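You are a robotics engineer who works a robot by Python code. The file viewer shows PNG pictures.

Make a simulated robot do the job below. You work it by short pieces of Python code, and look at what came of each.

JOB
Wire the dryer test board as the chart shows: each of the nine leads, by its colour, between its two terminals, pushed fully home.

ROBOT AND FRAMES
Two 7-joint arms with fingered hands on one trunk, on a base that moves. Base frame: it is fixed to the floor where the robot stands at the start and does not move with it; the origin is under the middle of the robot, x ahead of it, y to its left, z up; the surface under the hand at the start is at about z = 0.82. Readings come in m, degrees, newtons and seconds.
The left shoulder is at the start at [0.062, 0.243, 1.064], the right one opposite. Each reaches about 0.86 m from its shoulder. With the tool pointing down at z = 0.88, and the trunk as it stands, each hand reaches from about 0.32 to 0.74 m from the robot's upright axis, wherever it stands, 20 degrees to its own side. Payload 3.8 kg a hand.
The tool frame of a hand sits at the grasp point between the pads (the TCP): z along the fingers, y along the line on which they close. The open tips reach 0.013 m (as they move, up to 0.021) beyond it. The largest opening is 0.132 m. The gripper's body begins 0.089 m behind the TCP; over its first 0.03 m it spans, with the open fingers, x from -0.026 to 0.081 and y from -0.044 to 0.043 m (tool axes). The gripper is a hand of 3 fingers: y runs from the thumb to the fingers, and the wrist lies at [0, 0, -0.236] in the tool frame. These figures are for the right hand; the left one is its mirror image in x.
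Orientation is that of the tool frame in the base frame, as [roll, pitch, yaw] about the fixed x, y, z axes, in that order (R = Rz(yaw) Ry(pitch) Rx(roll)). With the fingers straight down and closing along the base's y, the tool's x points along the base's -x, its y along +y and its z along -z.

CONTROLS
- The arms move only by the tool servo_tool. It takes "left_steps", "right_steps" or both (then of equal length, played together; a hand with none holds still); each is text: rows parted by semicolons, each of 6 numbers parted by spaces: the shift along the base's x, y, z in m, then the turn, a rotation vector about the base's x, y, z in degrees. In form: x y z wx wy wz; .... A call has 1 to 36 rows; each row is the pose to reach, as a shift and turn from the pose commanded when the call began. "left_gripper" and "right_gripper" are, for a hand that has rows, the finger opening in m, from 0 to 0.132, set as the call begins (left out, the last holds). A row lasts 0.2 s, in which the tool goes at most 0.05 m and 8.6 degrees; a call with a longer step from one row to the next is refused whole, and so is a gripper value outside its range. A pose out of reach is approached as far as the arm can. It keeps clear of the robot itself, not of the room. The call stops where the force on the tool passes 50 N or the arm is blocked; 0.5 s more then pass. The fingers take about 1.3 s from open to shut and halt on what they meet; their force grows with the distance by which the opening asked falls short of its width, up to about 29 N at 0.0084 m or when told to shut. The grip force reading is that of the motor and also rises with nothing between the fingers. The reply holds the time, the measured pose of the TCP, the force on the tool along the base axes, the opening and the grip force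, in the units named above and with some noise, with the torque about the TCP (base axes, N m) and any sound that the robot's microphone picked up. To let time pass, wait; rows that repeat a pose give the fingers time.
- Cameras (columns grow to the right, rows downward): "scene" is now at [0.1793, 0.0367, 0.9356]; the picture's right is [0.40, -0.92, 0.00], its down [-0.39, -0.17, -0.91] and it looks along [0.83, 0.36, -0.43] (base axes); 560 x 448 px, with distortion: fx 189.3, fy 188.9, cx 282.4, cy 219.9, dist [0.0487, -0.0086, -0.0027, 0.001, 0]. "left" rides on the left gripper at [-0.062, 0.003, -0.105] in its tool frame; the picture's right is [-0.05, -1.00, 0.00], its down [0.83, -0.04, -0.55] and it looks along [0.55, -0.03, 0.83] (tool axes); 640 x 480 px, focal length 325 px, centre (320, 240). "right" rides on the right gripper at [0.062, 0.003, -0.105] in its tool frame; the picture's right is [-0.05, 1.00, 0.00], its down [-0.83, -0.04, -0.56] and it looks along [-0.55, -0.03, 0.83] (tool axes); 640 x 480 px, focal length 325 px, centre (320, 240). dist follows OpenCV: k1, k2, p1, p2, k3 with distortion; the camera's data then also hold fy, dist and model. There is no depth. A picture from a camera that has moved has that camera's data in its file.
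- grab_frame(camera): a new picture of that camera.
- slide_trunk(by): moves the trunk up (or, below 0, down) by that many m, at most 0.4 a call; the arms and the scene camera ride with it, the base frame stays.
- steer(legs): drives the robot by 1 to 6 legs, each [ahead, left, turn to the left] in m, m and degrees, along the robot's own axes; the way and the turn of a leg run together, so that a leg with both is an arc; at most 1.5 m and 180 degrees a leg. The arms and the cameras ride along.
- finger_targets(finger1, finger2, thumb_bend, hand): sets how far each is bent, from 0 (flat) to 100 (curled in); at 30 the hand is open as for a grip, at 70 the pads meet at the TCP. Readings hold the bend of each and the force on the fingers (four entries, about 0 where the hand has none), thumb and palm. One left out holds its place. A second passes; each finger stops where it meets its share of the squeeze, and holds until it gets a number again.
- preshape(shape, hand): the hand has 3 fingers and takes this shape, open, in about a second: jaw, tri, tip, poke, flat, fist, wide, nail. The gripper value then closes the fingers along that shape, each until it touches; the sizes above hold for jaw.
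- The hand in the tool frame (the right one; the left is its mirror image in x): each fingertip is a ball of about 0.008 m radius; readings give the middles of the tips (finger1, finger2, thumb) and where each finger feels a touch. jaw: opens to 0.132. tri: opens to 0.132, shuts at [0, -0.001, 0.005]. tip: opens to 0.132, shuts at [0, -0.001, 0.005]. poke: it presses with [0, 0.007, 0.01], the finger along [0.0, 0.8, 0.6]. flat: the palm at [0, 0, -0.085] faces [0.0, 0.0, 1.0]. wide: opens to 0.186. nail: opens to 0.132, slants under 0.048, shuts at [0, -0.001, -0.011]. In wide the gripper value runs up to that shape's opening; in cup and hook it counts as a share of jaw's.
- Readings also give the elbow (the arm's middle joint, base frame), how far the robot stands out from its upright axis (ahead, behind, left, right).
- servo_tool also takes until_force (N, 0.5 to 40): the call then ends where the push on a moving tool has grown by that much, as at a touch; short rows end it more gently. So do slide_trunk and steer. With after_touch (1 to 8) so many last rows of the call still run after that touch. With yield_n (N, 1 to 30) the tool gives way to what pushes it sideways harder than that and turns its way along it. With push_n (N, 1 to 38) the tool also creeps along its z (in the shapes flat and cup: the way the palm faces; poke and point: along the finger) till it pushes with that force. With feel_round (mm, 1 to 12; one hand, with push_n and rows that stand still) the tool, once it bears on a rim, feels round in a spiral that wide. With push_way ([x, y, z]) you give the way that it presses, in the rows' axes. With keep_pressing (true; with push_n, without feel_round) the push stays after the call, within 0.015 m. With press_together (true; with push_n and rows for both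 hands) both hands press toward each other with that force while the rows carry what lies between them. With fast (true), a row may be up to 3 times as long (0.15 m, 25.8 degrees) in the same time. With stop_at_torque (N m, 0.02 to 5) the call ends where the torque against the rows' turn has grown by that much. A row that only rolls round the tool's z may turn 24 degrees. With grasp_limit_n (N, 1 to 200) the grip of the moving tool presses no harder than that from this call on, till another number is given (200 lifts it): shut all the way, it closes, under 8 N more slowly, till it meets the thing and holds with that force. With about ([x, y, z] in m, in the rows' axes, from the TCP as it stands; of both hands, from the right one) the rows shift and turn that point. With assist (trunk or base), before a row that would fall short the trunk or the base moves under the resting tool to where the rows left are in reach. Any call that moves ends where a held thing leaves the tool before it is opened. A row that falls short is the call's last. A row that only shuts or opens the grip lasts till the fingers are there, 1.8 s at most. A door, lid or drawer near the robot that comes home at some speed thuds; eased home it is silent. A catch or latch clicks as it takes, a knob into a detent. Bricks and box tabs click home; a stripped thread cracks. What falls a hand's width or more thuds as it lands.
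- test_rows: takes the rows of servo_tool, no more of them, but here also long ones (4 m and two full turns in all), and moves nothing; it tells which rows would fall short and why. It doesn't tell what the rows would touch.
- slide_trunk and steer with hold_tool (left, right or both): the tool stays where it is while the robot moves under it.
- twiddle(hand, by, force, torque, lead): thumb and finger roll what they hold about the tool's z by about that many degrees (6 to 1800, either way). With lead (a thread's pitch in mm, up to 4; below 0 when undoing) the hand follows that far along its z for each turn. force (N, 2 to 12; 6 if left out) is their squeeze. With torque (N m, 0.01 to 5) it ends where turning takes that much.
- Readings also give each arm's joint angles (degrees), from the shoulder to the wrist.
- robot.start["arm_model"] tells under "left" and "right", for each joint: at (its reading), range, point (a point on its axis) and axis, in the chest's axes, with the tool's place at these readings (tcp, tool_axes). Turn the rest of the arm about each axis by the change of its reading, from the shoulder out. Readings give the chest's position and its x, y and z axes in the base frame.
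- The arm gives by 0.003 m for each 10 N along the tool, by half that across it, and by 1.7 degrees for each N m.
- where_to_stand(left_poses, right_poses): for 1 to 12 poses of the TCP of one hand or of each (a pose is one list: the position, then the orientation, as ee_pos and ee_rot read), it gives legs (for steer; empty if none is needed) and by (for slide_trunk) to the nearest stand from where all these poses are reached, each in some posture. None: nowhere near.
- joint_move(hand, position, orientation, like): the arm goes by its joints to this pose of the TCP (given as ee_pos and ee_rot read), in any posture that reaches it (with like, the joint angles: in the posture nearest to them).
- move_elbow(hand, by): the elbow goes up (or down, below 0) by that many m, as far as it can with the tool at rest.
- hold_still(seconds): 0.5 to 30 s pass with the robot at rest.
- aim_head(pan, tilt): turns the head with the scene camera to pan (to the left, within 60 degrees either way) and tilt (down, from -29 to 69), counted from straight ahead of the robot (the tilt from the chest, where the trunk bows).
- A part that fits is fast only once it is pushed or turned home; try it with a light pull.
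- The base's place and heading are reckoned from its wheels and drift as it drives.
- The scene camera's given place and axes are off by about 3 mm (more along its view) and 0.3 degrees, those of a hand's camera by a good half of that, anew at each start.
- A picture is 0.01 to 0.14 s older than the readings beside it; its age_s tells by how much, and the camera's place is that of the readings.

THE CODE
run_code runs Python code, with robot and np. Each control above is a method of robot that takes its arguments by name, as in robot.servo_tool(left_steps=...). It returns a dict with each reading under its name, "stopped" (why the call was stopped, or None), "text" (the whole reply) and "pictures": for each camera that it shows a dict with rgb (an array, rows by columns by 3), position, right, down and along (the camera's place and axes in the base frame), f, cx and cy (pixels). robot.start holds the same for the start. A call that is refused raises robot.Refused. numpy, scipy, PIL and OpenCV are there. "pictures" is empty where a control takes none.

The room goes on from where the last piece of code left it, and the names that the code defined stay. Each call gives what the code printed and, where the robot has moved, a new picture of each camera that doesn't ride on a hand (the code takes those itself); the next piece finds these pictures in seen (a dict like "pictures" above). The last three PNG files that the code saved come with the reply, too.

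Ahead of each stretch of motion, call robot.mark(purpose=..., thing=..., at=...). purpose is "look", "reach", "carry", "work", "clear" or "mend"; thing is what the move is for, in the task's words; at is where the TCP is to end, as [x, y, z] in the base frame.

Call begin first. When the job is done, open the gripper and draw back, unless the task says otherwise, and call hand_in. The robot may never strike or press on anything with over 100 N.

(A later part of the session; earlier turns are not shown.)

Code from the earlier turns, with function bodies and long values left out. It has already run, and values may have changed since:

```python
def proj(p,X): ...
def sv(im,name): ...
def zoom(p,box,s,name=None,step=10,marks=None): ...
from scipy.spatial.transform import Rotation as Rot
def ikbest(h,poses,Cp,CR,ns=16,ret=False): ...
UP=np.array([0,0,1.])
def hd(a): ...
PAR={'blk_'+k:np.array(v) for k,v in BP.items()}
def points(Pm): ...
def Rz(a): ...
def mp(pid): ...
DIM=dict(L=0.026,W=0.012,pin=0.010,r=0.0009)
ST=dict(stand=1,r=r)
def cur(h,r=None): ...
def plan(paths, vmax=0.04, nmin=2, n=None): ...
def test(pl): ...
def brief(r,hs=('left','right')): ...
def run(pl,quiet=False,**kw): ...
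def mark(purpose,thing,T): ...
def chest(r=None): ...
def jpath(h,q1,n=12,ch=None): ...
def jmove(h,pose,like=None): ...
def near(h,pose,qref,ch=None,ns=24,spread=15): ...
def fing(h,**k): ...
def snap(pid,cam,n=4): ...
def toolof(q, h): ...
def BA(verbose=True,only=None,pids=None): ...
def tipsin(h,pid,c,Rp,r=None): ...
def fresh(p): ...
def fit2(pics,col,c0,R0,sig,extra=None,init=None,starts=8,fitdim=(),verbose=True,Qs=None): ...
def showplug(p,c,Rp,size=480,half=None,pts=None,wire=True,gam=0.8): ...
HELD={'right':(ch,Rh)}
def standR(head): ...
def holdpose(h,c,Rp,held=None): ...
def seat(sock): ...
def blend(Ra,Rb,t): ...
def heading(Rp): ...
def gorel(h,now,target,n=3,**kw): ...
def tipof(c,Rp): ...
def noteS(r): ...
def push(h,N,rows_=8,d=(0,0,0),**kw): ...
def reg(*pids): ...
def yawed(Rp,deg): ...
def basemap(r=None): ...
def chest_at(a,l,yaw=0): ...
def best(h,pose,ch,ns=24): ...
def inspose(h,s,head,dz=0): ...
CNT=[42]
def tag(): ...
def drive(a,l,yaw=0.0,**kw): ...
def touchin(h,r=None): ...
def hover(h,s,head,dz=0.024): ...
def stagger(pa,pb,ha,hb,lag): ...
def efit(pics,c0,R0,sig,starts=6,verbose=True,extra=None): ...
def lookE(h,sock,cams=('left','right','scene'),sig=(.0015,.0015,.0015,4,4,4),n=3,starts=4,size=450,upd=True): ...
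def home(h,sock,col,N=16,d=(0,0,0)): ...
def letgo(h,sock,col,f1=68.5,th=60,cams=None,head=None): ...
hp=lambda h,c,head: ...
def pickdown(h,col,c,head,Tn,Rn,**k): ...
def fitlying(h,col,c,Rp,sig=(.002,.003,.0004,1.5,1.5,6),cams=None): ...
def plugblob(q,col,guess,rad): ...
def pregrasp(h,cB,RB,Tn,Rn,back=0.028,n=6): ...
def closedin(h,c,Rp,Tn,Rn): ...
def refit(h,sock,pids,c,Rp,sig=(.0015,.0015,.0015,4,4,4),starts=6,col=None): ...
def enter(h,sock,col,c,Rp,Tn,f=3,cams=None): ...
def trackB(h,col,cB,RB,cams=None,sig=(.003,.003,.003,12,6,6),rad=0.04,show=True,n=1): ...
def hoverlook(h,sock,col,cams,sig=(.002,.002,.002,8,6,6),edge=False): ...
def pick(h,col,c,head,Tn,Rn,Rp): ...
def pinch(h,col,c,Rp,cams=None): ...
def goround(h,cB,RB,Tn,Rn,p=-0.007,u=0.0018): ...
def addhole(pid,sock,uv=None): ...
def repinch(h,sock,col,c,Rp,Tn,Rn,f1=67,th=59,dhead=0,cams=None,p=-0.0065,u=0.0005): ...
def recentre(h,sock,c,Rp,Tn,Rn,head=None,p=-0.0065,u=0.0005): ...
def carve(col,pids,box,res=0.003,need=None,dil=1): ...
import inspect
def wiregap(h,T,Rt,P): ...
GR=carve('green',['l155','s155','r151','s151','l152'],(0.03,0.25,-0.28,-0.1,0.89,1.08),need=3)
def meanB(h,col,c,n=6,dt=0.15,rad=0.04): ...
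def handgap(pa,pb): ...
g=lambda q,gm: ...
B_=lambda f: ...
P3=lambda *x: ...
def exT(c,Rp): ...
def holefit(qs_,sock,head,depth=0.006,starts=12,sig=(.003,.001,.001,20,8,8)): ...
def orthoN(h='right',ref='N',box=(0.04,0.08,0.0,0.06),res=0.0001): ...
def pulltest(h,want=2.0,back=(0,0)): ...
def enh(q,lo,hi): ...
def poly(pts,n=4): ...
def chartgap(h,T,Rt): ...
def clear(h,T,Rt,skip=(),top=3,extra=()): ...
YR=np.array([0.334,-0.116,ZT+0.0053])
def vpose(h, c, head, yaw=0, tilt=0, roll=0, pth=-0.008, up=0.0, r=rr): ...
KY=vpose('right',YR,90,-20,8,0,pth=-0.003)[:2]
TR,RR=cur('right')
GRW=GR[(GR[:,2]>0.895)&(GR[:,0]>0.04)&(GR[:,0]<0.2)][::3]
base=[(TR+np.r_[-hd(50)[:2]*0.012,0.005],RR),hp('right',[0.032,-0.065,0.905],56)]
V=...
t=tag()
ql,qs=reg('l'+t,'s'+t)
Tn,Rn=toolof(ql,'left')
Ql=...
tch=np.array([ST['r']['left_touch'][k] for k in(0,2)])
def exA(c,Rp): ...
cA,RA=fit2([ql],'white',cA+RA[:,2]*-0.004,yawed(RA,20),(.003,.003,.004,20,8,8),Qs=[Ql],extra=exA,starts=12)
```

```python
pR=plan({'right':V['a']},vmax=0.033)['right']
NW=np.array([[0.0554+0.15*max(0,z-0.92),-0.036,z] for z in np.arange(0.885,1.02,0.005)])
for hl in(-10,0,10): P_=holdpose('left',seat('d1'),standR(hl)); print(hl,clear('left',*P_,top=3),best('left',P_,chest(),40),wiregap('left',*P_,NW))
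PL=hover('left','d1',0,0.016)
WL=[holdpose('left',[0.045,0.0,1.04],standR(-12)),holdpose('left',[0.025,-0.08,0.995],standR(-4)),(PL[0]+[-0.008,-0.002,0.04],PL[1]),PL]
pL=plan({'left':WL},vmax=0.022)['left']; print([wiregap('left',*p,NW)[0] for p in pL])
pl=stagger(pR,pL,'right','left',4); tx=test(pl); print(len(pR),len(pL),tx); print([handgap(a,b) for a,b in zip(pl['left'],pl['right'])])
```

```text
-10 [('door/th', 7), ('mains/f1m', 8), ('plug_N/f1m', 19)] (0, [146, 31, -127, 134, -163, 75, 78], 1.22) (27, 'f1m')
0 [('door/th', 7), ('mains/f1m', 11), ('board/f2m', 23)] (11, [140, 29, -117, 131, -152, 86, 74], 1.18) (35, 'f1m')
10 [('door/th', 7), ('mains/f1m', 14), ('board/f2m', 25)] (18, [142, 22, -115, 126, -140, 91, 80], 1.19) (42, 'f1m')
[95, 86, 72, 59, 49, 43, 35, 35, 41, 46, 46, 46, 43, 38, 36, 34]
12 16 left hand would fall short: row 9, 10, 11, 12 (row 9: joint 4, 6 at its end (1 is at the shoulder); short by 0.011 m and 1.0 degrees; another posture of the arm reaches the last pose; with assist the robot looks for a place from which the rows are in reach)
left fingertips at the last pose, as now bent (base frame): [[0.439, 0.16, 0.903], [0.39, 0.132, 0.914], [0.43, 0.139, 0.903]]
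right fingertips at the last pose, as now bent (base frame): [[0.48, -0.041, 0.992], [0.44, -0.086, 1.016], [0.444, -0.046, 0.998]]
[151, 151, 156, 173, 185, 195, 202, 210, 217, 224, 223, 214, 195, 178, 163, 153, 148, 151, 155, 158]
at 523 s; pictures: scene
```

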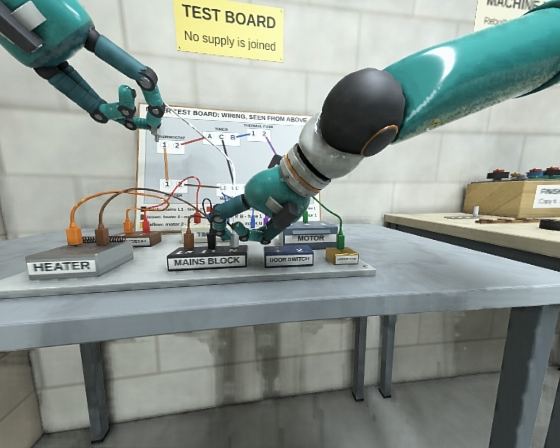

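```python
PL=hover('left','d1',8,0.016)
for a1,a2,h1_,h2_ in((0.07,0.045,-16,-2),(0.08,0.05,-20,-5),(0.085,0.055,-15,0)):
    WL=[holdpose('left',[a1,-0.02,1.04],standR(h1_)),holdpose('left',[a2,-0.095,0.995],standR(h2_)),(PL[0]+[-0.002,-0.001,0.04],PL[1]),PL]
    pL=plan({'left':WL},vmax=0.022)['left']; pl=stagger(pR,pL,'right','left',4); tx=test(pl); print(len(pL),tx.split('\n')[0],[wiregap('left',*p,NW)[0] for p in pL],[wiregap('left',*p,GRW)[0] for p in pL])
    if tx.startswith('every'): break
if tx.startswith('every') and min(wiregap('left',*p,GRW)[0] for p in pL)>8:
    mark('carry','white lead to door switch 1',PL[0]); r=run(pl)
    t=tag()
    for c_ in('left','right','scene'): snap(c_[0]+t,c_,3)
    ql,qr,qs=reg('l'+t,'r'+t,'s'+t); Tn,Rn=toolof(ql,'left'); c,Rp=Tn+Rn@HELD['left'][0],Rn@HELD['left'][1]; X=points(PAR)['d1']; print(((tipof(c,Rp)-X)*1e3).round(1),Rp[:,0].round(3))
    sv(np.hstack([showplug(q,c,Rp,450,half=60 if i==0 else 26,pts=[X]) for i,q in enumerate((ql,qr,qs))]),'f.png')
    sv(np.hstack([np.asarray(qr['rgb']).astype(np.uint8),np.asarray(ql['rgb']).astype(np.uint8)]),'a.png')
```

```text
16 every row is in reach [94, 82, 65, 47, 32, 23, 15, 14, 22, 32, 38, 43, 44, 41, 40, 40] [190, 177, 157, 138, 119, 101, 84, 69, 56, 47, 43, 46, 48, 35, 29, 28]
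t 528.4 stopped: None {"left joints allow a turn about the tool's z of": [270.0, -130.0], "right joints allow a turn about the tool's z of": [330.0, -30.0]}
  >> left joints allow a turn about the tool's z of: [270.0, -130.0]
  >> right joints allow a turn about the tool's z of: [330.0, -30.0]
  right map [ 0.0416 -0.3045  0.9924] z [ 0.04  0.8  -0.6 ] F [0.8 0.8 0.9] gap 0.0208 grip 0.1 bend [66.0, 100.0, 61.0] ff [0.0, 0.0, 0.0, 0.0, 0.0, 0.1]
     tips [[0.0117, 0.0154, 0.0054], [-0.0121, -0.0214, -0.0427], [-0.0005, -0.0192, -0.0014]] q [131.6, 99.3, -106.1, 98.8, -21.6, 64.7, -146.5] {}
  left map [ 0.0337 -0.1028  0.8959] z [ 0.89 -0.1  -0.45] F [0.  0.2 0.5] gap 0.0079 grip 7.3 bend [72.0, 100.0, 62.0] ff [7.5, 0.0, 0.0, 0.0, 7.7, 0.1]
     tips [[-0.0114, 0.0049, 0.0006], [0.0119, -0.0223, -0.0438], [-0.0003, -0.0145, -0.0033]] q [131.2, 29.9, -102.6, 128.7, -146.2, 98.8, 64.4] {'left_touch': [[-0.0087, 0.0005, 0.0041], None, [-0.0054, -0.0117, 0.0052]]}
   off target mm [0.4 0.1 1.2] deg 0.51
   off target mm [0.2 1.4 0.8] deg 0.25
l205 holes [('d1', 0.7), ('m2', 0.88)] shift mm [-1.  -1.6]
r205 holes [('d2', 0.8), ('d1', 0.74), ('m2', 0.72)] shift mm [ 0.3 -0.4]
s205 no holes
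[ 0.9  1.6 17. ] [ 0.004 -0.002 -1.   ]
at 528 s; pictures: scene, f.png, a.png
```

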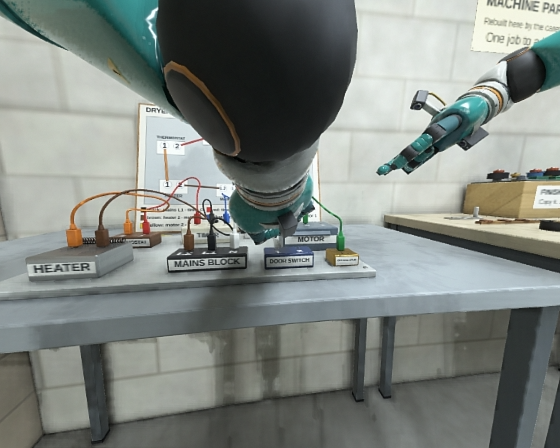

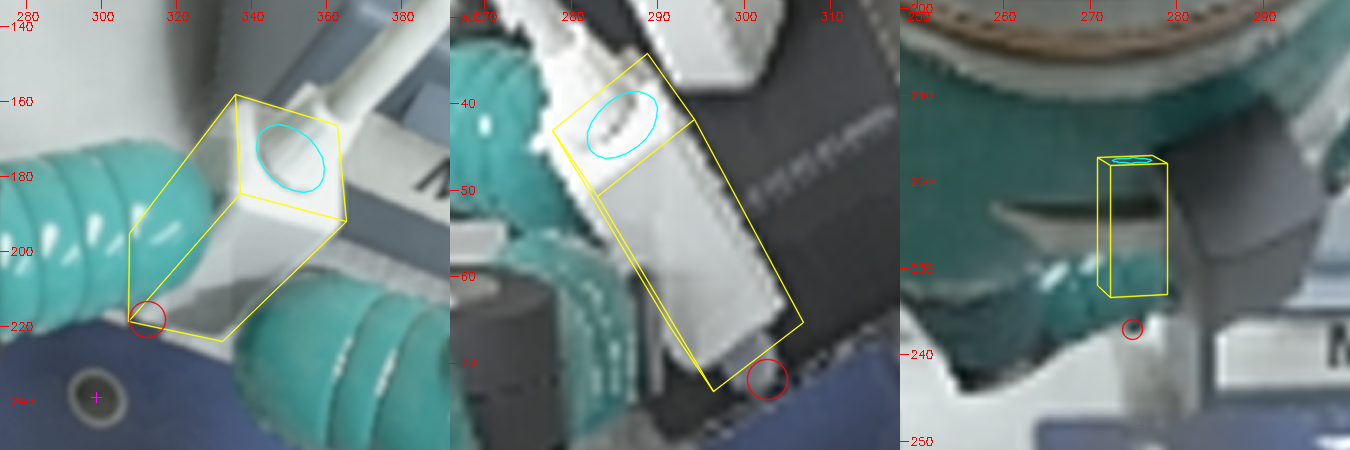

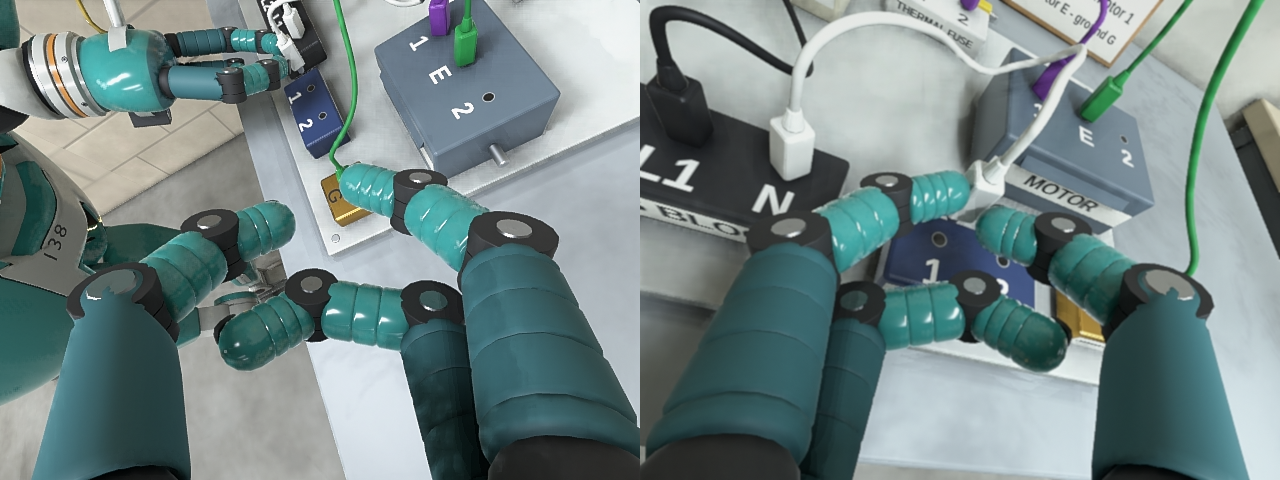

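```python
c2,R2=efit([ql,qr],c,Rp,(.001,.001,.001,3,2,2),starts=8); print(((tipof(c2,R2)-X)*1e3).round(1),R2[:,0].round(3))
c,Rp=(c+c2)/2,blend(Rp,R2,0.5); HELD['left']=(Rn.T@(c-Tn),Rn.T@Rp)
c,Rp,Tn,Rn=enter('left','d1','white',c,Rp,Tn,f=2.2); print(noteS(ST['r'])[1:])
```

```text
efit shift [-0.9 -1.   1.2] turn [-2.2  2.8 -0.3] scores [200, 199, 199, 198, 198, 197, 197, 196] 2nd [ 0.  -0.  -0.   0.1 -0.  -0.1]
[ 0.6  2.7 17.9] [ 0.051  0.011 -0.999]
align mm [ -0.8  -2.2 -14.5] tilt [-0.2  1.6  0. ]
went down 4.2 stopped in row 7 (le [-0.2 -0.5  0.1] [7.7, 0.0, 0.1, 0.0, 7.9, 0.1] [[-0.0114, 0.0049, 0.0006], [0.0119, -0.0223, -0.0438], [-0.0003, -0.0145, -0.0033]]
l206 holes [('m2', 0.87)] shift mm [-0.7 -2.5]
r206 holes [('d2', 0.78), ('m2', 0.73)] shift mm [ 0.1 -0.7]
efit shift [ 0.1 -0.2  0.3] turn [-1.2  2.2 -0.9] scores [183, 181, 178, 178] 2nd [ 0.1  0.  -0.1 -0.3 -0.2  0.2]
  tip-hole mm [ 0.3  0.6 -3. ] prior [-0.2 -0.  -2.9] axis [ 0.03   0.026 -0.999] head 10.4
[[-2.3, -5.8, 2.4], None, [-2.9, 5.9, 3.2]] [('door/th', 6), ('mains/f1m', 13), ('board/f2m', 25)]
[]
at 531 s; pictures: scene, f.png
```

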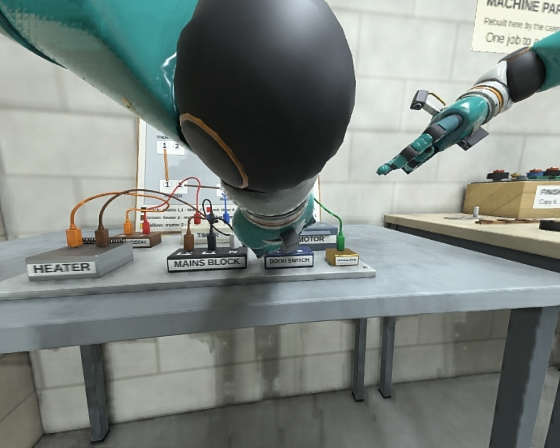

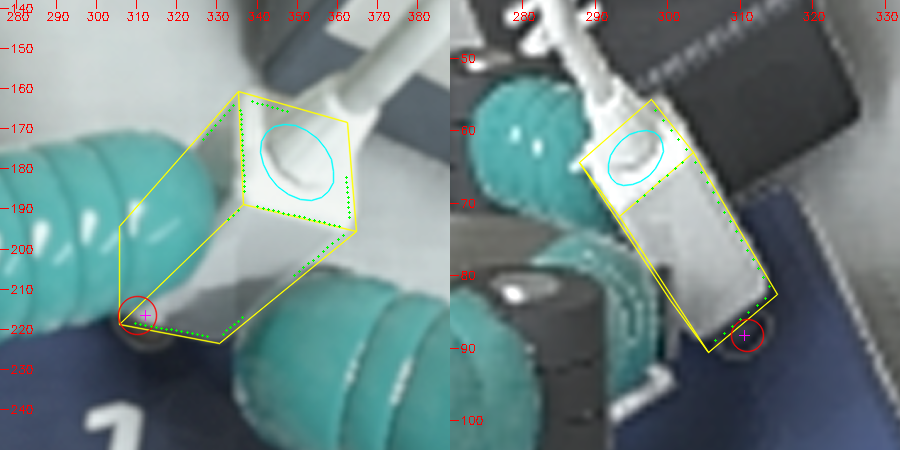

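```python
HELD['left']=(Rn.T@(c-Tn),Rn.T@Rp)
mark('work','press white plug into door switch 1',cur('left')[0]+[0,0,-0.004])
r=push('left',7,6); print(touchin('left'))
c,Rp,Tn,Rn=lookE('left','d1',cams=('left','right'),sig=(.002,.002,.002,6,6,6),starts=8,n=1); print(touchin('left'),clear('left',Tn,Rn))
```

```text
push 7 down 3.2 z [ 0.0341 -0.1055  0.8726] F [-0.4  0.5  3.8] [9.3, 0.0, 0.0, 0.1, 9.2, 0.0] [-0.0123, 0.0041, 0.0008] [0.0, -0.015, -0.0043] None []
[[-1.8, -5.2, 1.6], None, [-4.6, 6.7, 3.8]]
l207 holes [('m2', 0.87)] shift mm [-2.3 -0.5]
r207 holes [('d2', 0.79), ('m2', 0.74)] shift mm [ 0.1 -0.6]
efit shift [-0.8 -0.1 -0. ] turn [-1.8 -0.7 -0.9] scores [203, 203, 194, 193, 193, 193, 193, 191] 2nd [ 0.  0.  0. -0. -0.  0.]
  tip-hole mm [ 0.3  1.1 -5.1] prior [ 0.7  0.7 -5.9] axis [ 0.022  0.036 -0.999] head 12.2
[[-0.9, -5.2, 1.5], None, [-3.9, 6.6, 4.1]] [('door/th', 12), ('mains/f1m', 17), ('board/f2m', 29)]
at 533 s; pictures: scene, f.png
```

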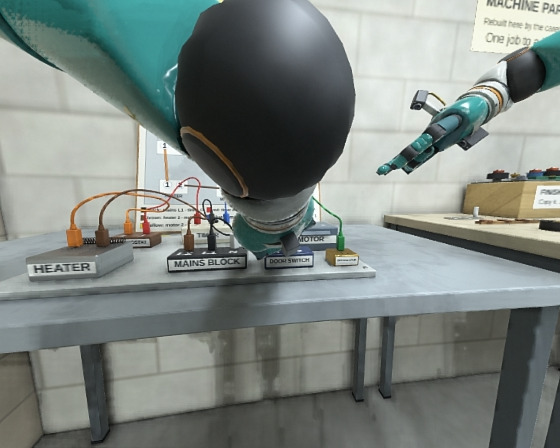

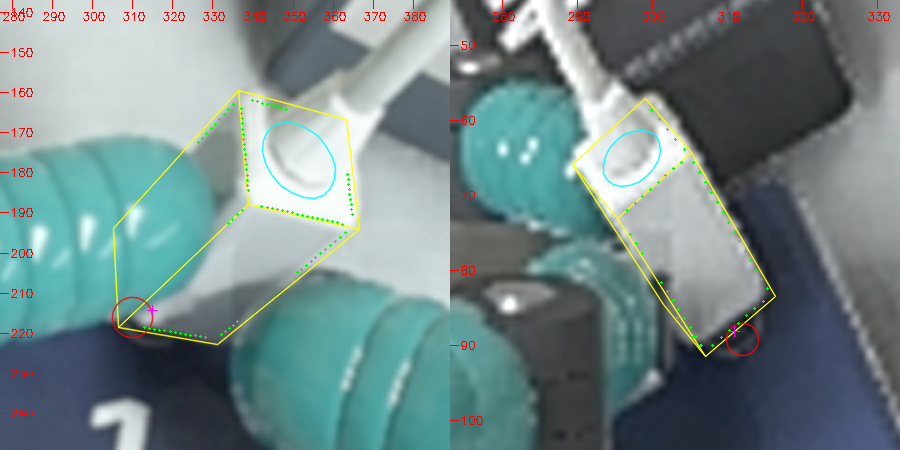

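```python
c,Rp,Tn,Rn=repinch('left','d1','white',c,Rp,Tn,Rn,f1=66,th=59)
G_=recentre('left','d1',c,Rp,Tn,Rn,head=heading(Rp)-3,u=0.001); print((G_[0]-Tn)*1e3,Rot.from_matrix(G_[1]@Rn.T).as_rotvec(degrees=True),best('left',G_,chest(),40))
```

```text
t 533.8 stopped: None {}
  left map [ 0.0342 -0.1055  0.8691] z [ 0.87 -0.1  -0.48] F [ 0.2 -0.7 -0.6] gap 0.0229 grip 0.1 bend [66.0, 100.0, 60.0] ff [0.1, 0.0, 0.1, 0.1, 0.1, 0.0]
     tips [[-0.0122, 0.0152, 0.0049], [0.0119, -0.0223, -0.0438], [-0.0008, -0.0193, -0.0012]] q [128.4, 28.5, -103.8, 126.8, -147.8, 97.6, 64.9] {}
l208 holes [('m2', 0.87)] shift mm [-1.2 -0.6]
r208 holes [('d2', 0.82), ('m2', 0.74)] shift mm [ 0.1 -0.7]
efit shift [-3.8  0.6  0. ] turn [ 5.9 -1.  -0.2] scores [319, 318, 314, 314, 312, 306] 2nd [-0.3  0.3 -0.2 -0.1 -1.1 -1.2]
  tip-hole mm [-0.4  0.3 -4.4] prior [ 0.   1.  -8.2] axis [-0.003  0.039 -0.999] head 6.4
[[7.4, 1.4], [7.0, 1.1], [6.4, 2.2], [5.5, 3.2]] [('door/th', 8), ('mains/f1m', 24), ('board/f2m', 34)]
[ 6.4840768  -4.01044253  8.35174894] [ 1.11069469  8.88349676 19.65603365] (23, [142, 20, -106, 112, -116, 91, 73], 1.19)
at 534 s; pictures: scene, f.png
```

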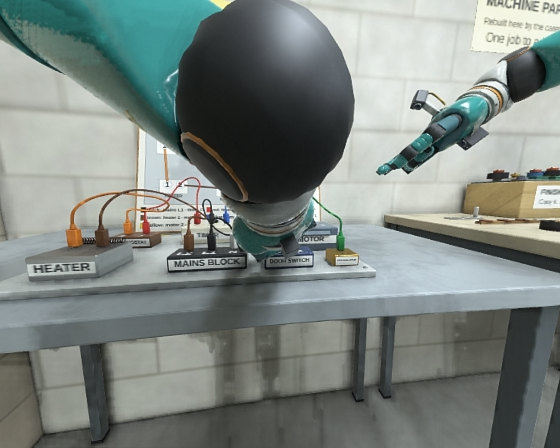

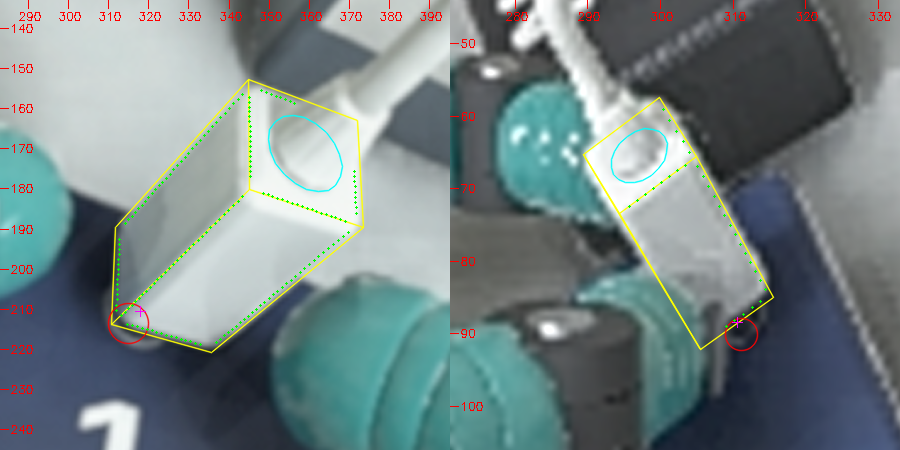

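```python
G2=(G_[0]+Rp[:,1]*0.0008,G_[1])
r=gorel('left',(Tn,Rn),G2,5,quiet=True,hold=1); print(r['stopped'],noteS(r))
HELD['left']=(G2[1].T@(c-G2[0]),G2[1].T@Rp)
c,Rp,Tn,Rn=lookE('left','d1',cams=('left','right'),sig=(.002,.002,.002,8,4,4),starts=8,n=2); print(closedin('left',c,Rp,Tn,Rn).tolist(),tipsin('left','l%d'%CNT[0],c,Rp).tolist())
```

```text
move mm [ 6.6 -4.8  8.3] turn [ 1.1  8.9 19.7]
None []
l209 holes [('d2', 0.68), ('m2', 0.87)] shift mm [-1.8 -1.5]
r209 holes [('d2', 0.78), ('m2', 0.74)] shift mm [-0.1 -1.2]
efit shift [-0.1 -0.1 -0.6] turn [-2.9  1.7 -0.9] scores [278, 278, 278, 278, 278, 278, 265, 251] 2nd [-0.   0.  -0.   0.2 -0.   0. ]
  tip-hole mm [ 0.2  0.9 -4.6] prior [-1.   0.3 -4.7] axis [ 0.027  0.06  -0.998] head 9.0
[[-5.6, -11.8, -0.2], [-7.3, 12.0, 2.5]] [[-1.3, -18.3, -0.1], [-29.4, 27.7, 37.9], [-9.8, 17.5, -0.8]]
at 535 s; pictures: scene, f.png
```

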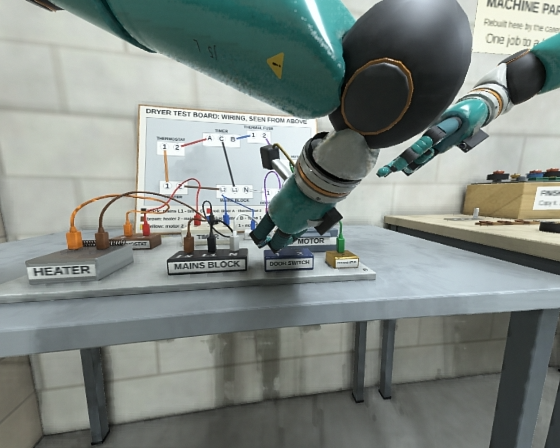

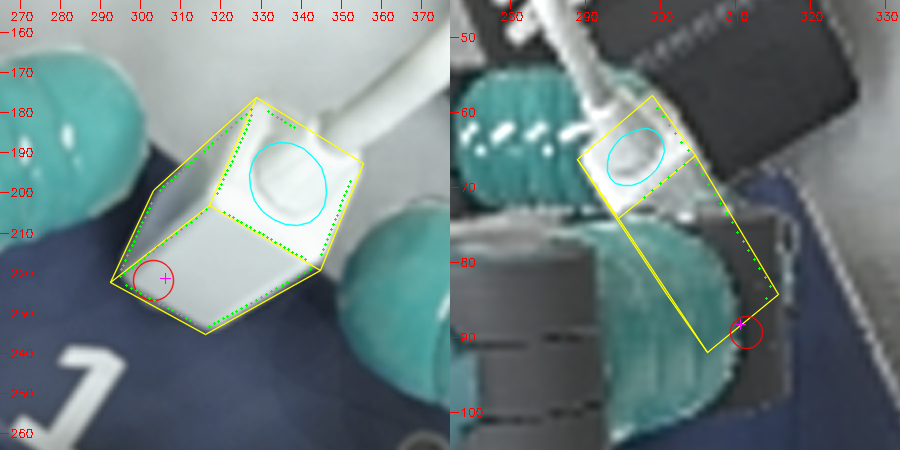

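```python
r=fing('left',finger1=80,thumb_bend=64.5)
c,Rp,Tn,Rn=lookE('left','d1',cams=('left','right'),sig=(.002,.002,.002,8,5,5),starts=8,n=1); print(touchin('left'))
tch=np.array([ST['r']['left_touch'][k] for k in(0,2)]); mid=((tch@Rn.T+Tn-X)*1e3).mean(0); print('touch mid - hole',mid.round(1))
if r['left_gripper_force']>12 and r['left_finger_gap']>0.006:
    d_=np.r_[np.clip(Rp[:2,0]*0.02,-0.0015,0.0015),0]; print(d_)
    ok=home('left','d1','white',d=tuple(d_))
    if ok:
        mark('work','light pull on white plug in door switch 1',cur('left')[0]+[0,0,0.006]); ok=pulltest('left'); print(ok)
        if ok: c,Rp=letgo('left','d1','white',f1=65,th=58,cams=('left','right'))
```

```text
t 536.4 stopped: None {}
  left map [ 0.0386 -0.1122  0.878 ] z [ 0.77  0.19 -0.61] F [ 0.7 -0.8  0.2] gap 0.0087 grip 13.8 bend [71.0, 100.0, 64.0] ff [13.5, 0.0, 0.0, 0.1, 14.1, 0.0]
     tips [[-0.0126, 0.0067, 0.0031], [0.0119, -0.0223, -0.0438], [0.0005, -0.0132, -0.003]] q [133.0, 21.0, -98.9, 111.2, -122.7, 99.4, 68.9] {'left_touch': [[-0.0089, 0.003, 0.0026], None, [-0.0033, -0.0077, -0.0011]]}
l210 holes [('m2', 0.87)] shift mm [-0.2 -3.4]
r210 holes [('d2', 0.78), ('m2', 0.74)] shift mm [ 0.1 -0.7]
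efit shift [-0.7  1.6  0. ] turn [ 6.4 -3.4  1.5] scores [173, 162, 162, 148, 129, 127, 125, 125] 2nd [ 1.  -0.1  0.5  0.4  1.8  0.1]
  tip-hole mm [-0.9 -1.4 -4.8] prior [ 0.1  0.9 -5.4] axis [-0.029  0.03  -0.999] head 2.8
[[-4.4, -7.4, 0.4], None, [-6.3, 5.0, 1.5]]
touch mid - hole [-1.1 -1.1 23.3]
[-0.00057997  0.00060066  0.        ]
push 16 down 7.1 z [ 0.0383 -0.1099  0.8709] F [ 0.6  1.2 13.9] [20.2, 0.0, 0.0, 0.0, 18.2, 0.0] [-0.012, 0.0062, 0.0011] [0.0005, -0.0132, -0.003] None []
[[-5.3, -6.3, 1.2], None, [-6.7, 6.0, 1.9]]
at 539 s; pictures: scene, f.png
```

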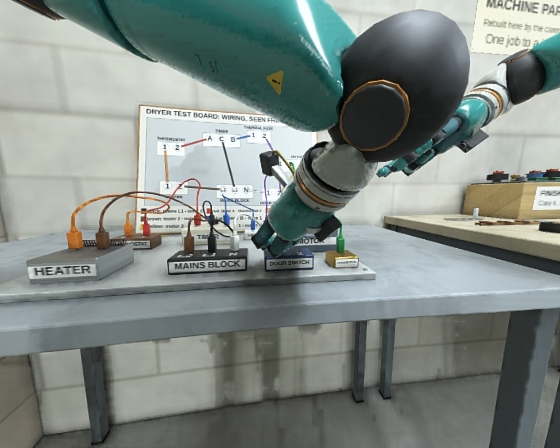

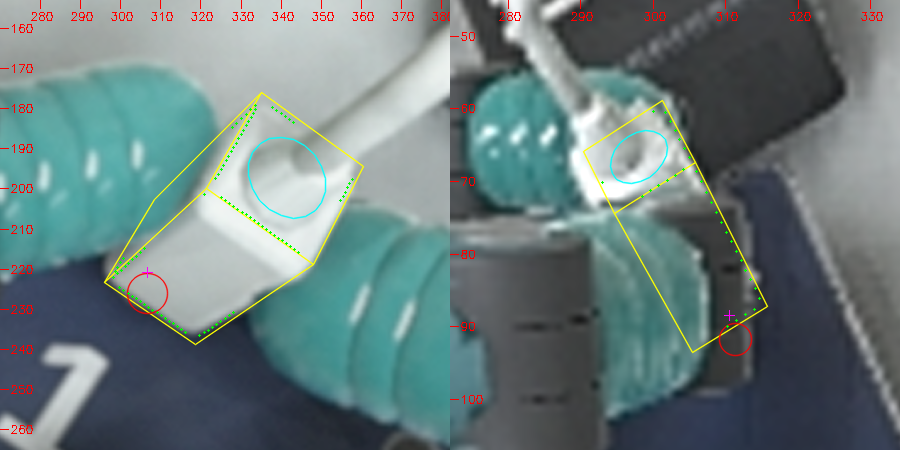

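```python
c,Rp,Tn,Rn=lookE('left','d1',cams=('left','right'),sig=(.002,.002,.002,5,5,5),starts=10,n=2); print(touchin('left'),clear('left',Tn,Rn))
tch=np.array([ST['r']['left_touch'][k] for k in(0,2)]); print('touch - hole',((tch@Rn.T+Tn-X)*1e3).round(1).tolist(),ST['r']['left_ft_torque'])
```

```text
l211 holes [('m2', 0.87)] shift mm [-3.4 -0. ]
r211 holes [('d2', 0.81), ('m2', 0.74)] shift mm [-0.6 -2.1]
efit shift [-2.8 -0.2  1.8] turn [-1.5  6.8  0.1] scores [171, 171, 168, 155, 150, 140, 138, 138, 129, 126] 2nd [-0.4  0.1  0.3  0.7  0.1  0.1]
  tip-hole mm [ 0.3 -0.4 -7.4] prior [ -0.6  -0.5 -10.3] axis [ 0.106  0.032 -0.994] head 4.1
[[-2.4, -6.1, -1.1], None, [-3.9, 6.1, -0.2]] [('door/th', 10), ('mains/f1m', 24), ('board/f2m', 35)]
touch - hole [[-1.8, 4.9, 17.8], [-1.9, -7.4, 19.0]] [0.02, -0.07, 0.02]
at 539 s; pictures: f.png
```

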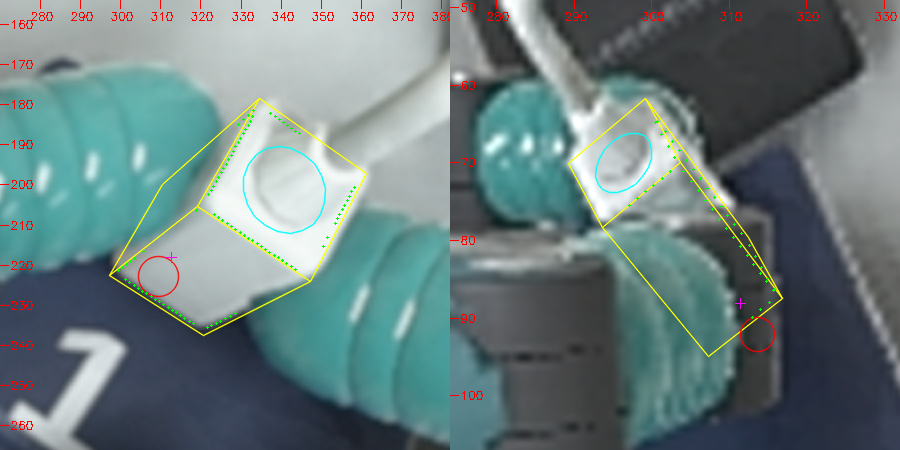

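```python
ok=home('left','d1','white',N=19,d=(0.0022,0.0015,0))
if ok:
    mark('work','light pull on white plug in door switch 1',cur('left')[0]+[0,0,0.006]); ok=pulltest('left',back=(-0.0008,-0.0008)); print(ok)
    if ok: c,Rp=letgo('left','d1','white',f1=65,th=58,cams=('left','right'))
else:
    c,Rp,Tn,Rn=lookE('left','d1',cams=('left','right'),sig=(.002,.002,.002,5,5,5),starts=10,n=2); print(touchin('left'),clear('left',Tn,Rn))
    tch=np.array([ST['r']['left_touch'][k] for k in(0,2)]); print('touch - hole',((tch@Rn.T+Tn-X)*1e3).round(1).tolist())
```

```text
push 19 down 4.2 z [ 0.041  -0.1081  0.8667] F [ 0.6  0.9 16.8] [20.1, 0.0, 0.1, 0.0, 19.0, 0.0] [-0.012, 0.0062, 0.0011] [0.0005, -0.0132, -0.003] None ['heard: snap']
[[-3.7, -5.9, -0.0], None, [-3.8, 5.7, -0.0]]
pull [[0.6, 0.9, 16.8], (np.float64(12.0), [2.3, -1.6, -0.1], []), (np.float64(1.7), [1.3, 1.0, 0.0], []), (np.float64(1.9), [0.6, -0.1, -3.1], [])] rose 2.4
True
t 545.7 stopped: None {}
  left map [ 0.0417 -0.1101  0.8717] z [ 0.77  0.19 -0.61] F [-0.1 -0.4  0.6] gap 0.0261 grip 0.0 bend [65.0, 100.0, 58.0] ff [0.0, 0.0, 0.0, 0.0, 0.0, 0.0]
     tips [[-0.0114, 0.0159, 0.0046], [0.0119, -0.0223, -0.0438], [0.0003, -0.0225, -0.0008]] q [132.4, 20.9, -99.1, 110.7, -123.3, 99.4, 68.8] {}
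l212 holes [('d2', 0.66), ('m2', 0.89)] shift mm [-1.2 -1.2]
r212 holes [('d2', 0.8), ('m2', 0.74)] shift mm [-0.1 -2.4]
efit shift [-1.  -0.2  0.4] turn [ 1.9  2.  -1.5] scores [262, 200, 199, 197, 186, 184, 184, 183] 2nd [ 1.7  0.9 -0.9  1.3 -0.3  0.4]
tip-hole [ 0.3  0.8 -9. ] head 2 [[-0.6, -17.8, 1.1], [-27.9, 33.5, 32.1], [-8.6, 21.2, -6.1]]
at 546 s; pictures: scene, c.png
```

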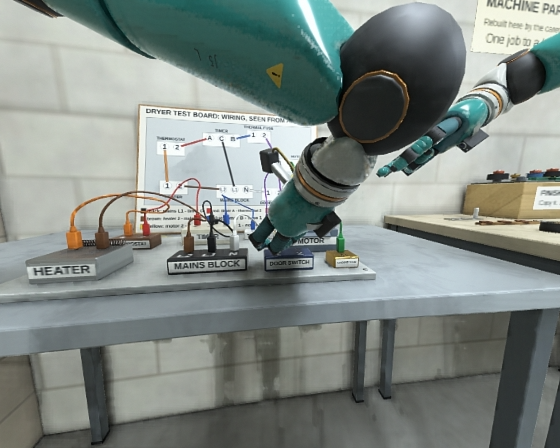

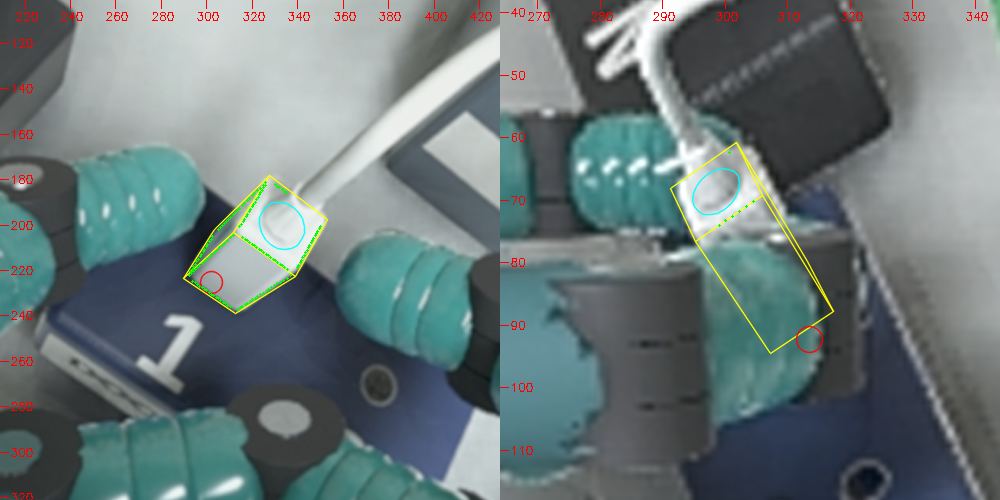

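```python
def toolpitch(R0,az,el):
    # turn the tool (keeping its roll to the vertical) to azimuth az and elevation el
    z=R0[:,2]; a0=np.degrees(np.arctan2(z[1],z[0])); e0=np.degrees(np.arcsin(z[2])); R1=Rot.from_rotvec(np.cross(hd(a0),UP)*np.radians(el-e0)).as_matrix()@R0; return Rz(np.radians(az-a0))@R1
def bestany(h,pose,ch,ns=60):
    Q,ok,marg,el=ikbest(h,[pose],*ch,ns=ns,ret=True); m=ok&(Q[:,5]>0)&(Q[:,1]<110)&(Q[:,2]<25)
    if not m.any(): return None
    i=np.where(m)[0][marg[m].argmax()]; return int(marg[i]),Q[i].round().astype(int).tolist(),el[i].round(2).tolist()
wire_t=KY[1].T@np.array([0,1,0.])
for D,bl in((0.345,-0.09),(0.36,-0.10)):
    ch=chest_at(-D,bl); print('---',D,bl); print('pinch',bestany('right',KY,ch))
    for az,el_ in((45,-5),(60,-10),(75,-10)):
        Rt=toolpitch(KY[1],az,el_); print('high',az,el_,(Rt@wire_t).round(2),bestany('right',(np.array([0.08,-0.33,1.35]),Rt),ch)); print(' low',bestany('right',(np.array([0.12,-0.32,1.06]),Rt),ch))
    for hl in(-100,-70,-45): print('grasp B',hl,bestany('left',hp('left',[0.10,-0.29,1.07],hl),ch))
    for hl in(-60,-35): print('B high',hl,bestany('left',hp('left',[0.09,-0.27,1.315],hl),ch))
    for hr in(50,75,105,130): print('grasp A',hr,bestany('right',hp('right',[0.12,-0.31,1.05],hr),ch))
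    print('m2',bestany('right',inspose('right','m2',85),ch),'d2',bestany('left',inspose('left','d2',14),ch))
```

```text
--- 0.345 -0.09
pinch (48, [115, 38, -90, 50, -55, 61, 77], [0.06, -0.37, 1.09])
high 45 -5 [0.26 0.5  0.82] None
 low None
high 60 -10 [0.16 0.61 0.77] (44, [64, 103, 19, 100, -38, 62, 115], [-0.19, -0.63, 1.15])
 low None
high 75 -10 [-0.01  0.63  0.77] (44, [93, 101, -15, 90, -22, 71, 97], [-0.16, -0.62, 1.17])
 low (33, [17, 95, 15, 110, -11, 50, 51], [-0.22, -0.65, 1.08])
grasp B -100 (46, [111, 32, -46, 98, -89, 65, -66], [0.07, 0.17, 1.08])
grasp B -70 (32, [116, 30, -50, 112, -118, 76, -19], [0.07, 0.14, 1.1])
grasp B -45 (32, [137, 28, -70, 111, -120, 81, 19], [0.04, 0.1, 1.21])
B high -60 (21, [149, 31, -45, 82, -96, 88, -23], [0.0, 0.11, 1.28])
B high -35 (11, [159, 25, -54, 76, -103, 99, -1], [-0.04, 0.07, 1.32])
grasp A 50 (9, [37, 88, 24, 134, -86, 66, -47], [-0.19, -0.64, 1.06])
grasp A 75 (26, [29, 101, 19, 117, -49, 56, -97], [-0.2, -0.64, 1.12])
grasp A 105 (36, [106, 98, -67, 99, -27, 75, -136], [-0.14, -0.62, 1.16])
grasp A 130 (14, [105, 82, -61, 81, -30, 100, -149], [-0.06, -0.58, 1.13])
m2 (28, [58, 76, -26, 116, -73, 53, -99], [-0.11, -0.61, 1.0]) d2 (19, [149, 5, -104, 113, -97, 96, 95], [-0.01, -0.03, 1.21])
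--- 0.36 -0.1
pinch (38, [115, 33, -90, 40, -54, 64, 73], [0.05, -0.35, 1.08])
high 45 -5 [0.26 0.5  0.82] None
 low None
high 60 -10 [0.16 0.61 0.77] (43, [85, 89, 10, 100, -54, 70, 125], [-0.14, -0.63, 1.13])
 low (21, [18, 81, 24, 123, -48, 37, 87], [-0.25, -0.66, 1.01])
high 75 -10 [-0.01  0.63  0.77] (45, [102, 99, -25, 90, -23, 69, 97], [-0.17, -0.63, 1.17])
 low (34, [29, 94, 5, 109, -14, 49, 54], [-0.22, -0.66, 1.08])
grasp B -100 (47, [111, 34, -47, 96, -86, 64, -69], [0.05, 0.17, 1.08])
grasp B -70 (33, [112, 30, -47, 111, -119, 77, -23], [0.05, 0.14, 1.08])
grasp B -45 (33, [134, 30, -69, 111, -121, 81, 16], [0.03, 0.1, 1.2])
B high -60 (21, [149, 34, -48, 82, -94, 85, -25], [-0.01, 0.12, 1.28])
B high -35 (12, [158, 26, -55, 77, -103, 98, -3], [-0.05, 0.07, 1.31])
grasp A 50 (12, [30, 101, 22, 132, -82, 51, -47], [-0.22, -0.65, 1.13])
grasp A 75 (27, [48, 97, 2, 117, -53, 57, -93], [-0.2, -0.65, 1.11])
grasp A 105 (37, [105, 95, -64, 97, -29, 76, -134], [-0.14, -0.62, 1.15])
grasp A 130 (13, [105, 78, -59, 77, -32, 101, -148], [-0.06, -0.57, 1.12])
m2 (31, [56, 62, -14, 113, -84, 66, -96], [-0.11, -0.58, 0.94]) d2 (19, [148, 7, -106, 114, -99, 95, 93], [-0.02, -0.03, 1.22])
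at 546 s; pictures: none, as the robot has not moved
```

```python
x,y,_=basemap(); dB=np.array([-0.35-x,-0.075-y,0]); print(dB)
TL,RL=cur('left'); Bx=np.array([0.10,-0.29,1.07]); waitL=hp('left',Bx-hd(-70)*0.095-dB+[-0.02,0,0.01],-70); print(waitL[0])
WL=[(TL+[-0.012,-0.001,0.005],RL),hp('left',[0.02,-0.108,0.908],-8),hp('left',[0.005,-0.125,0.96],-28),hp('left',[-0.015,-0.16,1.03],-55),waitL]
pL=plan({'left':WL},vmax=0.034)['left']; print(len(pL),test({'left':pL}).split('\n')[0]); print([clear('left',*p,top=1)[0] for p in pL][:6],[wiregap('left',*p,GRW)[0] for p in pL]); print([handgap(p,cur('right')) for p in pL])
preY=(np.array([0.31,-0.33,1.0])-dB,KY[1]); o=near('right',preY,[115,70,-85,90,-60,60,70]); print(o)
Xp,Rx,pts=jpath('right',o[1]); print(Xp.round(3)); print([clear('right',T_,R_,top=1)[0] for T_,R_ in zip(Xp,Rx)],[wiregap('right',T_,R_,GRW)[0] for T_,R_ in zip(Xp,Rx)]); print(pts[:,3].round(2)[::3])
print([wiregap('left',waitL[0]+dB*f,waitL[1],GRW)[0] for f in(0,.5,1)],[chartgap('right',preY[0]+dB*f,preY[1]) for f in(0,1)])
```

```text
[ 0.10722873 -0.01303346  0.        ]
[-0.06089195 -0.18308314  1.08121493]
13 every row is in reach
[('plug_d1/f1', -2), ('plug_d1/f1', 10), ('wire_d1/f1', 16), ('wire_d1/f1', 28), ('wire_d1/f1', 43), ('wire_d1/f1', 62)] [31, 42, 47, 58, 71, 66, 59, 58, 65, 79, 103, 121, 131]
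[140, 138, 139, 138, 136, 134, 134, 129, 127, 128, 131, 137, 139]
(29, array([123.5,  66.9, -84.3,  54. , -52.1,  86. ,  64.2]), array([-0.108, -0.474,  1.16 ]))
[[ 0.042 -0.305  0.993]
 [ 0.059 -0.31   0.993]
 [ 0.077 -0.313  0.994]
 [ 0.093 -0.316  0.996]
 [ 0.11  -0.318  0.998]
 [ 0.126 -0.32   0.999]
 [ 0.141 -0.32   1.001]
 [ 0.155 -0.321  1.002]
 [ 0.169 -0.32   1.003]
 [ 0.181 -0.32   1.002]
 [ 0.193 -0.319  1.002]
 [ 0.203 -0.317  1.   ]]
[('wire_G/f1', 115), ('wire_G/th', 119), ('motor/f1', 123), ('motor/f1', 124), ('motor/f1', 126), ('motor/f1', 129), ('motor/f1', 130), ('motor/f1', 132), ('motor/f1', 132), ('motor/f1', 132), ('motor/f1', 130), ('motor/f1', 127)] [112, 116, 120, 125, 131, 132, 130, 131, 134, 136, 135, 130]
[[-0.25 -0.58  1.17]
 [-0.21 -0.56  1.17]
 [-0.17 -0.53  1.17]
 [-0.13 -0.5   1.17]]
[131, 94, 73] [('chart/thm', 190), ('chart/thm', 97)]
at 546 s; pictures: scene
```

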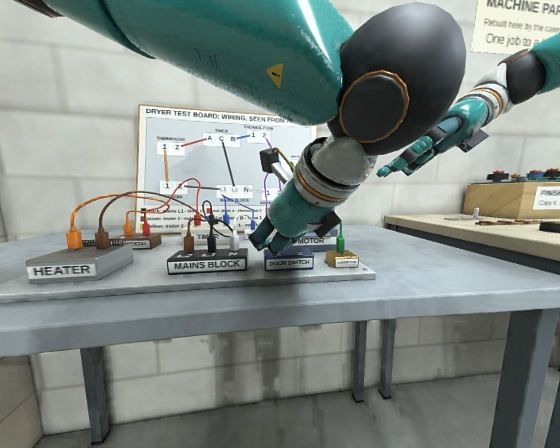

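```python
mark('clear','white plug in door switch 1',waitL[0]); r=run({'left':pL})
mark('reach','yellow lead plug',KY[0])
r=jmove('right',preY,like=o[1])
t=drive(-0.35,-0.075); brief(ST['r'])
sv(np.hstack([np.asarray(mp('r'+t)['rgb']).astype(np.uint8),np.asarray(mp('l'+t)['rgb']).astype(np.uint8)]),'a.png')
```

```text
t 548.8 stopped: None {"left joints allow a turn about the tool's z of": [180.0, -180.0]}
  >> left joints allow a turn about the tool's z of: [180.0, -180.0]
  left map [-0.0622 -0.1836  1.081 ] z [ 0.41 -0.68 -0.61] F [-0.5  0.4 -0.3] gap 0.0261 grip 0.1 bend [65.0, 100.0, 58.0] ff [0.0, 0.0, 0.1, 0.1, 0.1, 0.0]
     tips [[-0.0114, 0.0159, 0.0046], [0.0119, -0.0223, -0.0438], [0.0003, -0.0225, -0.0008]] q [150.2, 55.9, -83.5, 129.6, -103.7, 46.4, 1.0] {}
   off target mm [-1.3 -0.5 -0.2] deg 0.64
t 553.7 stopped: None {}
  right map [ 0.2025 -0.3172  1.0007] z [ 0.08  0.47 -0.88] F [ 0.3 -0.1 -1. ] gap 0.0207 grip 0.0 bend [66.0, 100.0, 61.0] ff [0.0, 0.0, 0.1, 0.0, 0.0, 0.0]
     tips [[0.0117, 0.0154, 0.0054], [-0.0121, -0.0214, -0.0427], [-0.0005, -0.0192, -0.0014]] q [124.0, 66.7, -83.4, 53.3, -52.6, 87.1, 64.2] {}
stopped None []
l213 no holes
r213 no holes
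s213 no holes
drift [0. 0. 0.] base [-0.351 -0.076 -0.249]
t 555.2 stopped: None {}
  left map [ 0.0486 -0.1957  1.0813] z [ 0.4  -0.68 -0.61] F [ 0.8 -0.8  0. ] gap 0.0261 grip 0.1 bend [65.0, 100.0, 58.0] ff [0.0, 0.0, 0.0, 0.0, 0.0, 0.0]
     tips [[-0.0114, 0.0159, 0.0046], [0.0119, -0.0223, -0.0438], [0.0003, -0.0225, -0.0008]] q [150.2, 56.2, -83.4, 129.4, -102.8, 46.0, -0.2] {}
  right map [ 0.3112 -0.331   0.9987] z [ 0.08  0.47 -0.88] F [ 0.1  0.2 -0.9] gap 0.0207 grip 0.0 bend [66.0, 100.0, 61.0] ff [0.0, 0.0, 0.0, 0.0, 0.0, 0.0]
     tips [[0.0117, 0.0154, 0.0054], [-0.0121, -0.0214, -0.0427], [-0.0005, -0.0192, -0.0014]] q [124.0, 66.7, -83.4, 53.3, -52.6, 87.1, 64.1] {}
at 555 s; pictures: scene, a.png
```

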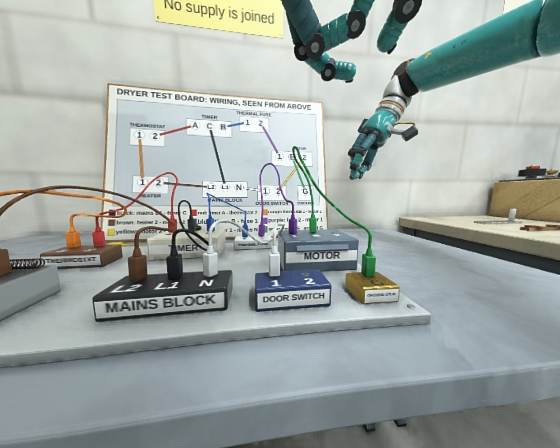

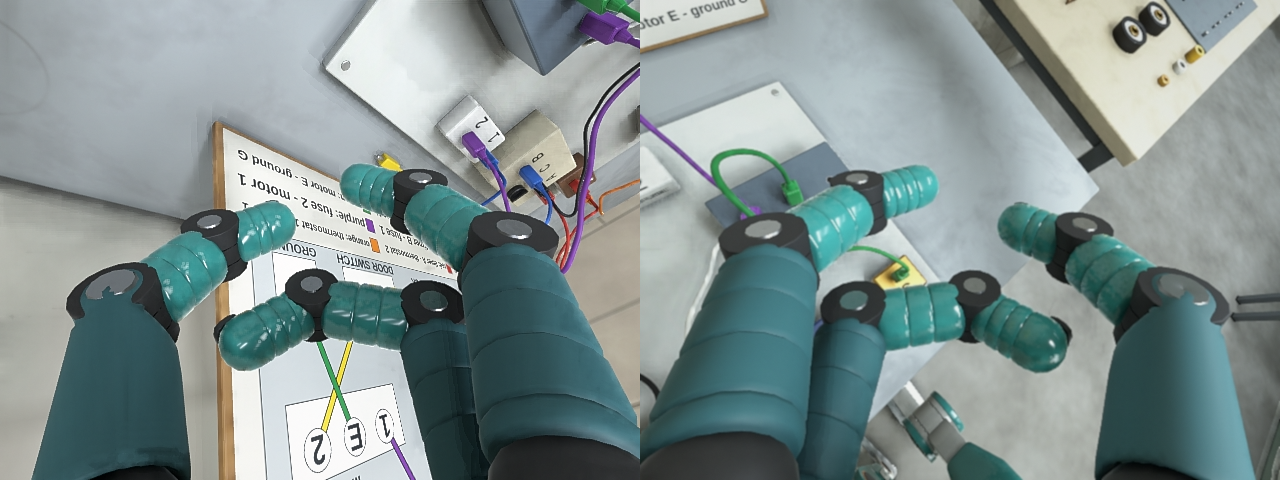

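```python
snap('s213b','scene',8)
qr,ql,qs=[fresh(mp(k)) for k in('r213','l213','s213b')]; P=points(PAR)
def zc(q,X,half,s): u,v=proj(q,X); return zoom(q,(int(u)-half,int(v)-half,int(u)+half,int(v)+half),s,step=5 if half<16 else 10,marks=[(u,v)])
sv(np.hstack([zc(qr,P['scBR'],15,12),zc(ql,P['scBR'],15,12),zc(qs,P['scFR'],15,12),zc(qs,P['d2'],15,12)]),'a.png')
sv(zoom(g(qs,0.8),(115,205,395,325),5,step=20),'b.png')
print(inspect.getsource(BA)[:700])
```

```text
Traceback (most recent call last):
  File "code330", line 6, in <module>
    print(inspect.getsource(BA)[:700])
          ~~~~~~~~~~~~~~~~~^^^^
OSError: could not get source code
at 555 s; pictures: a.png, b.png
```

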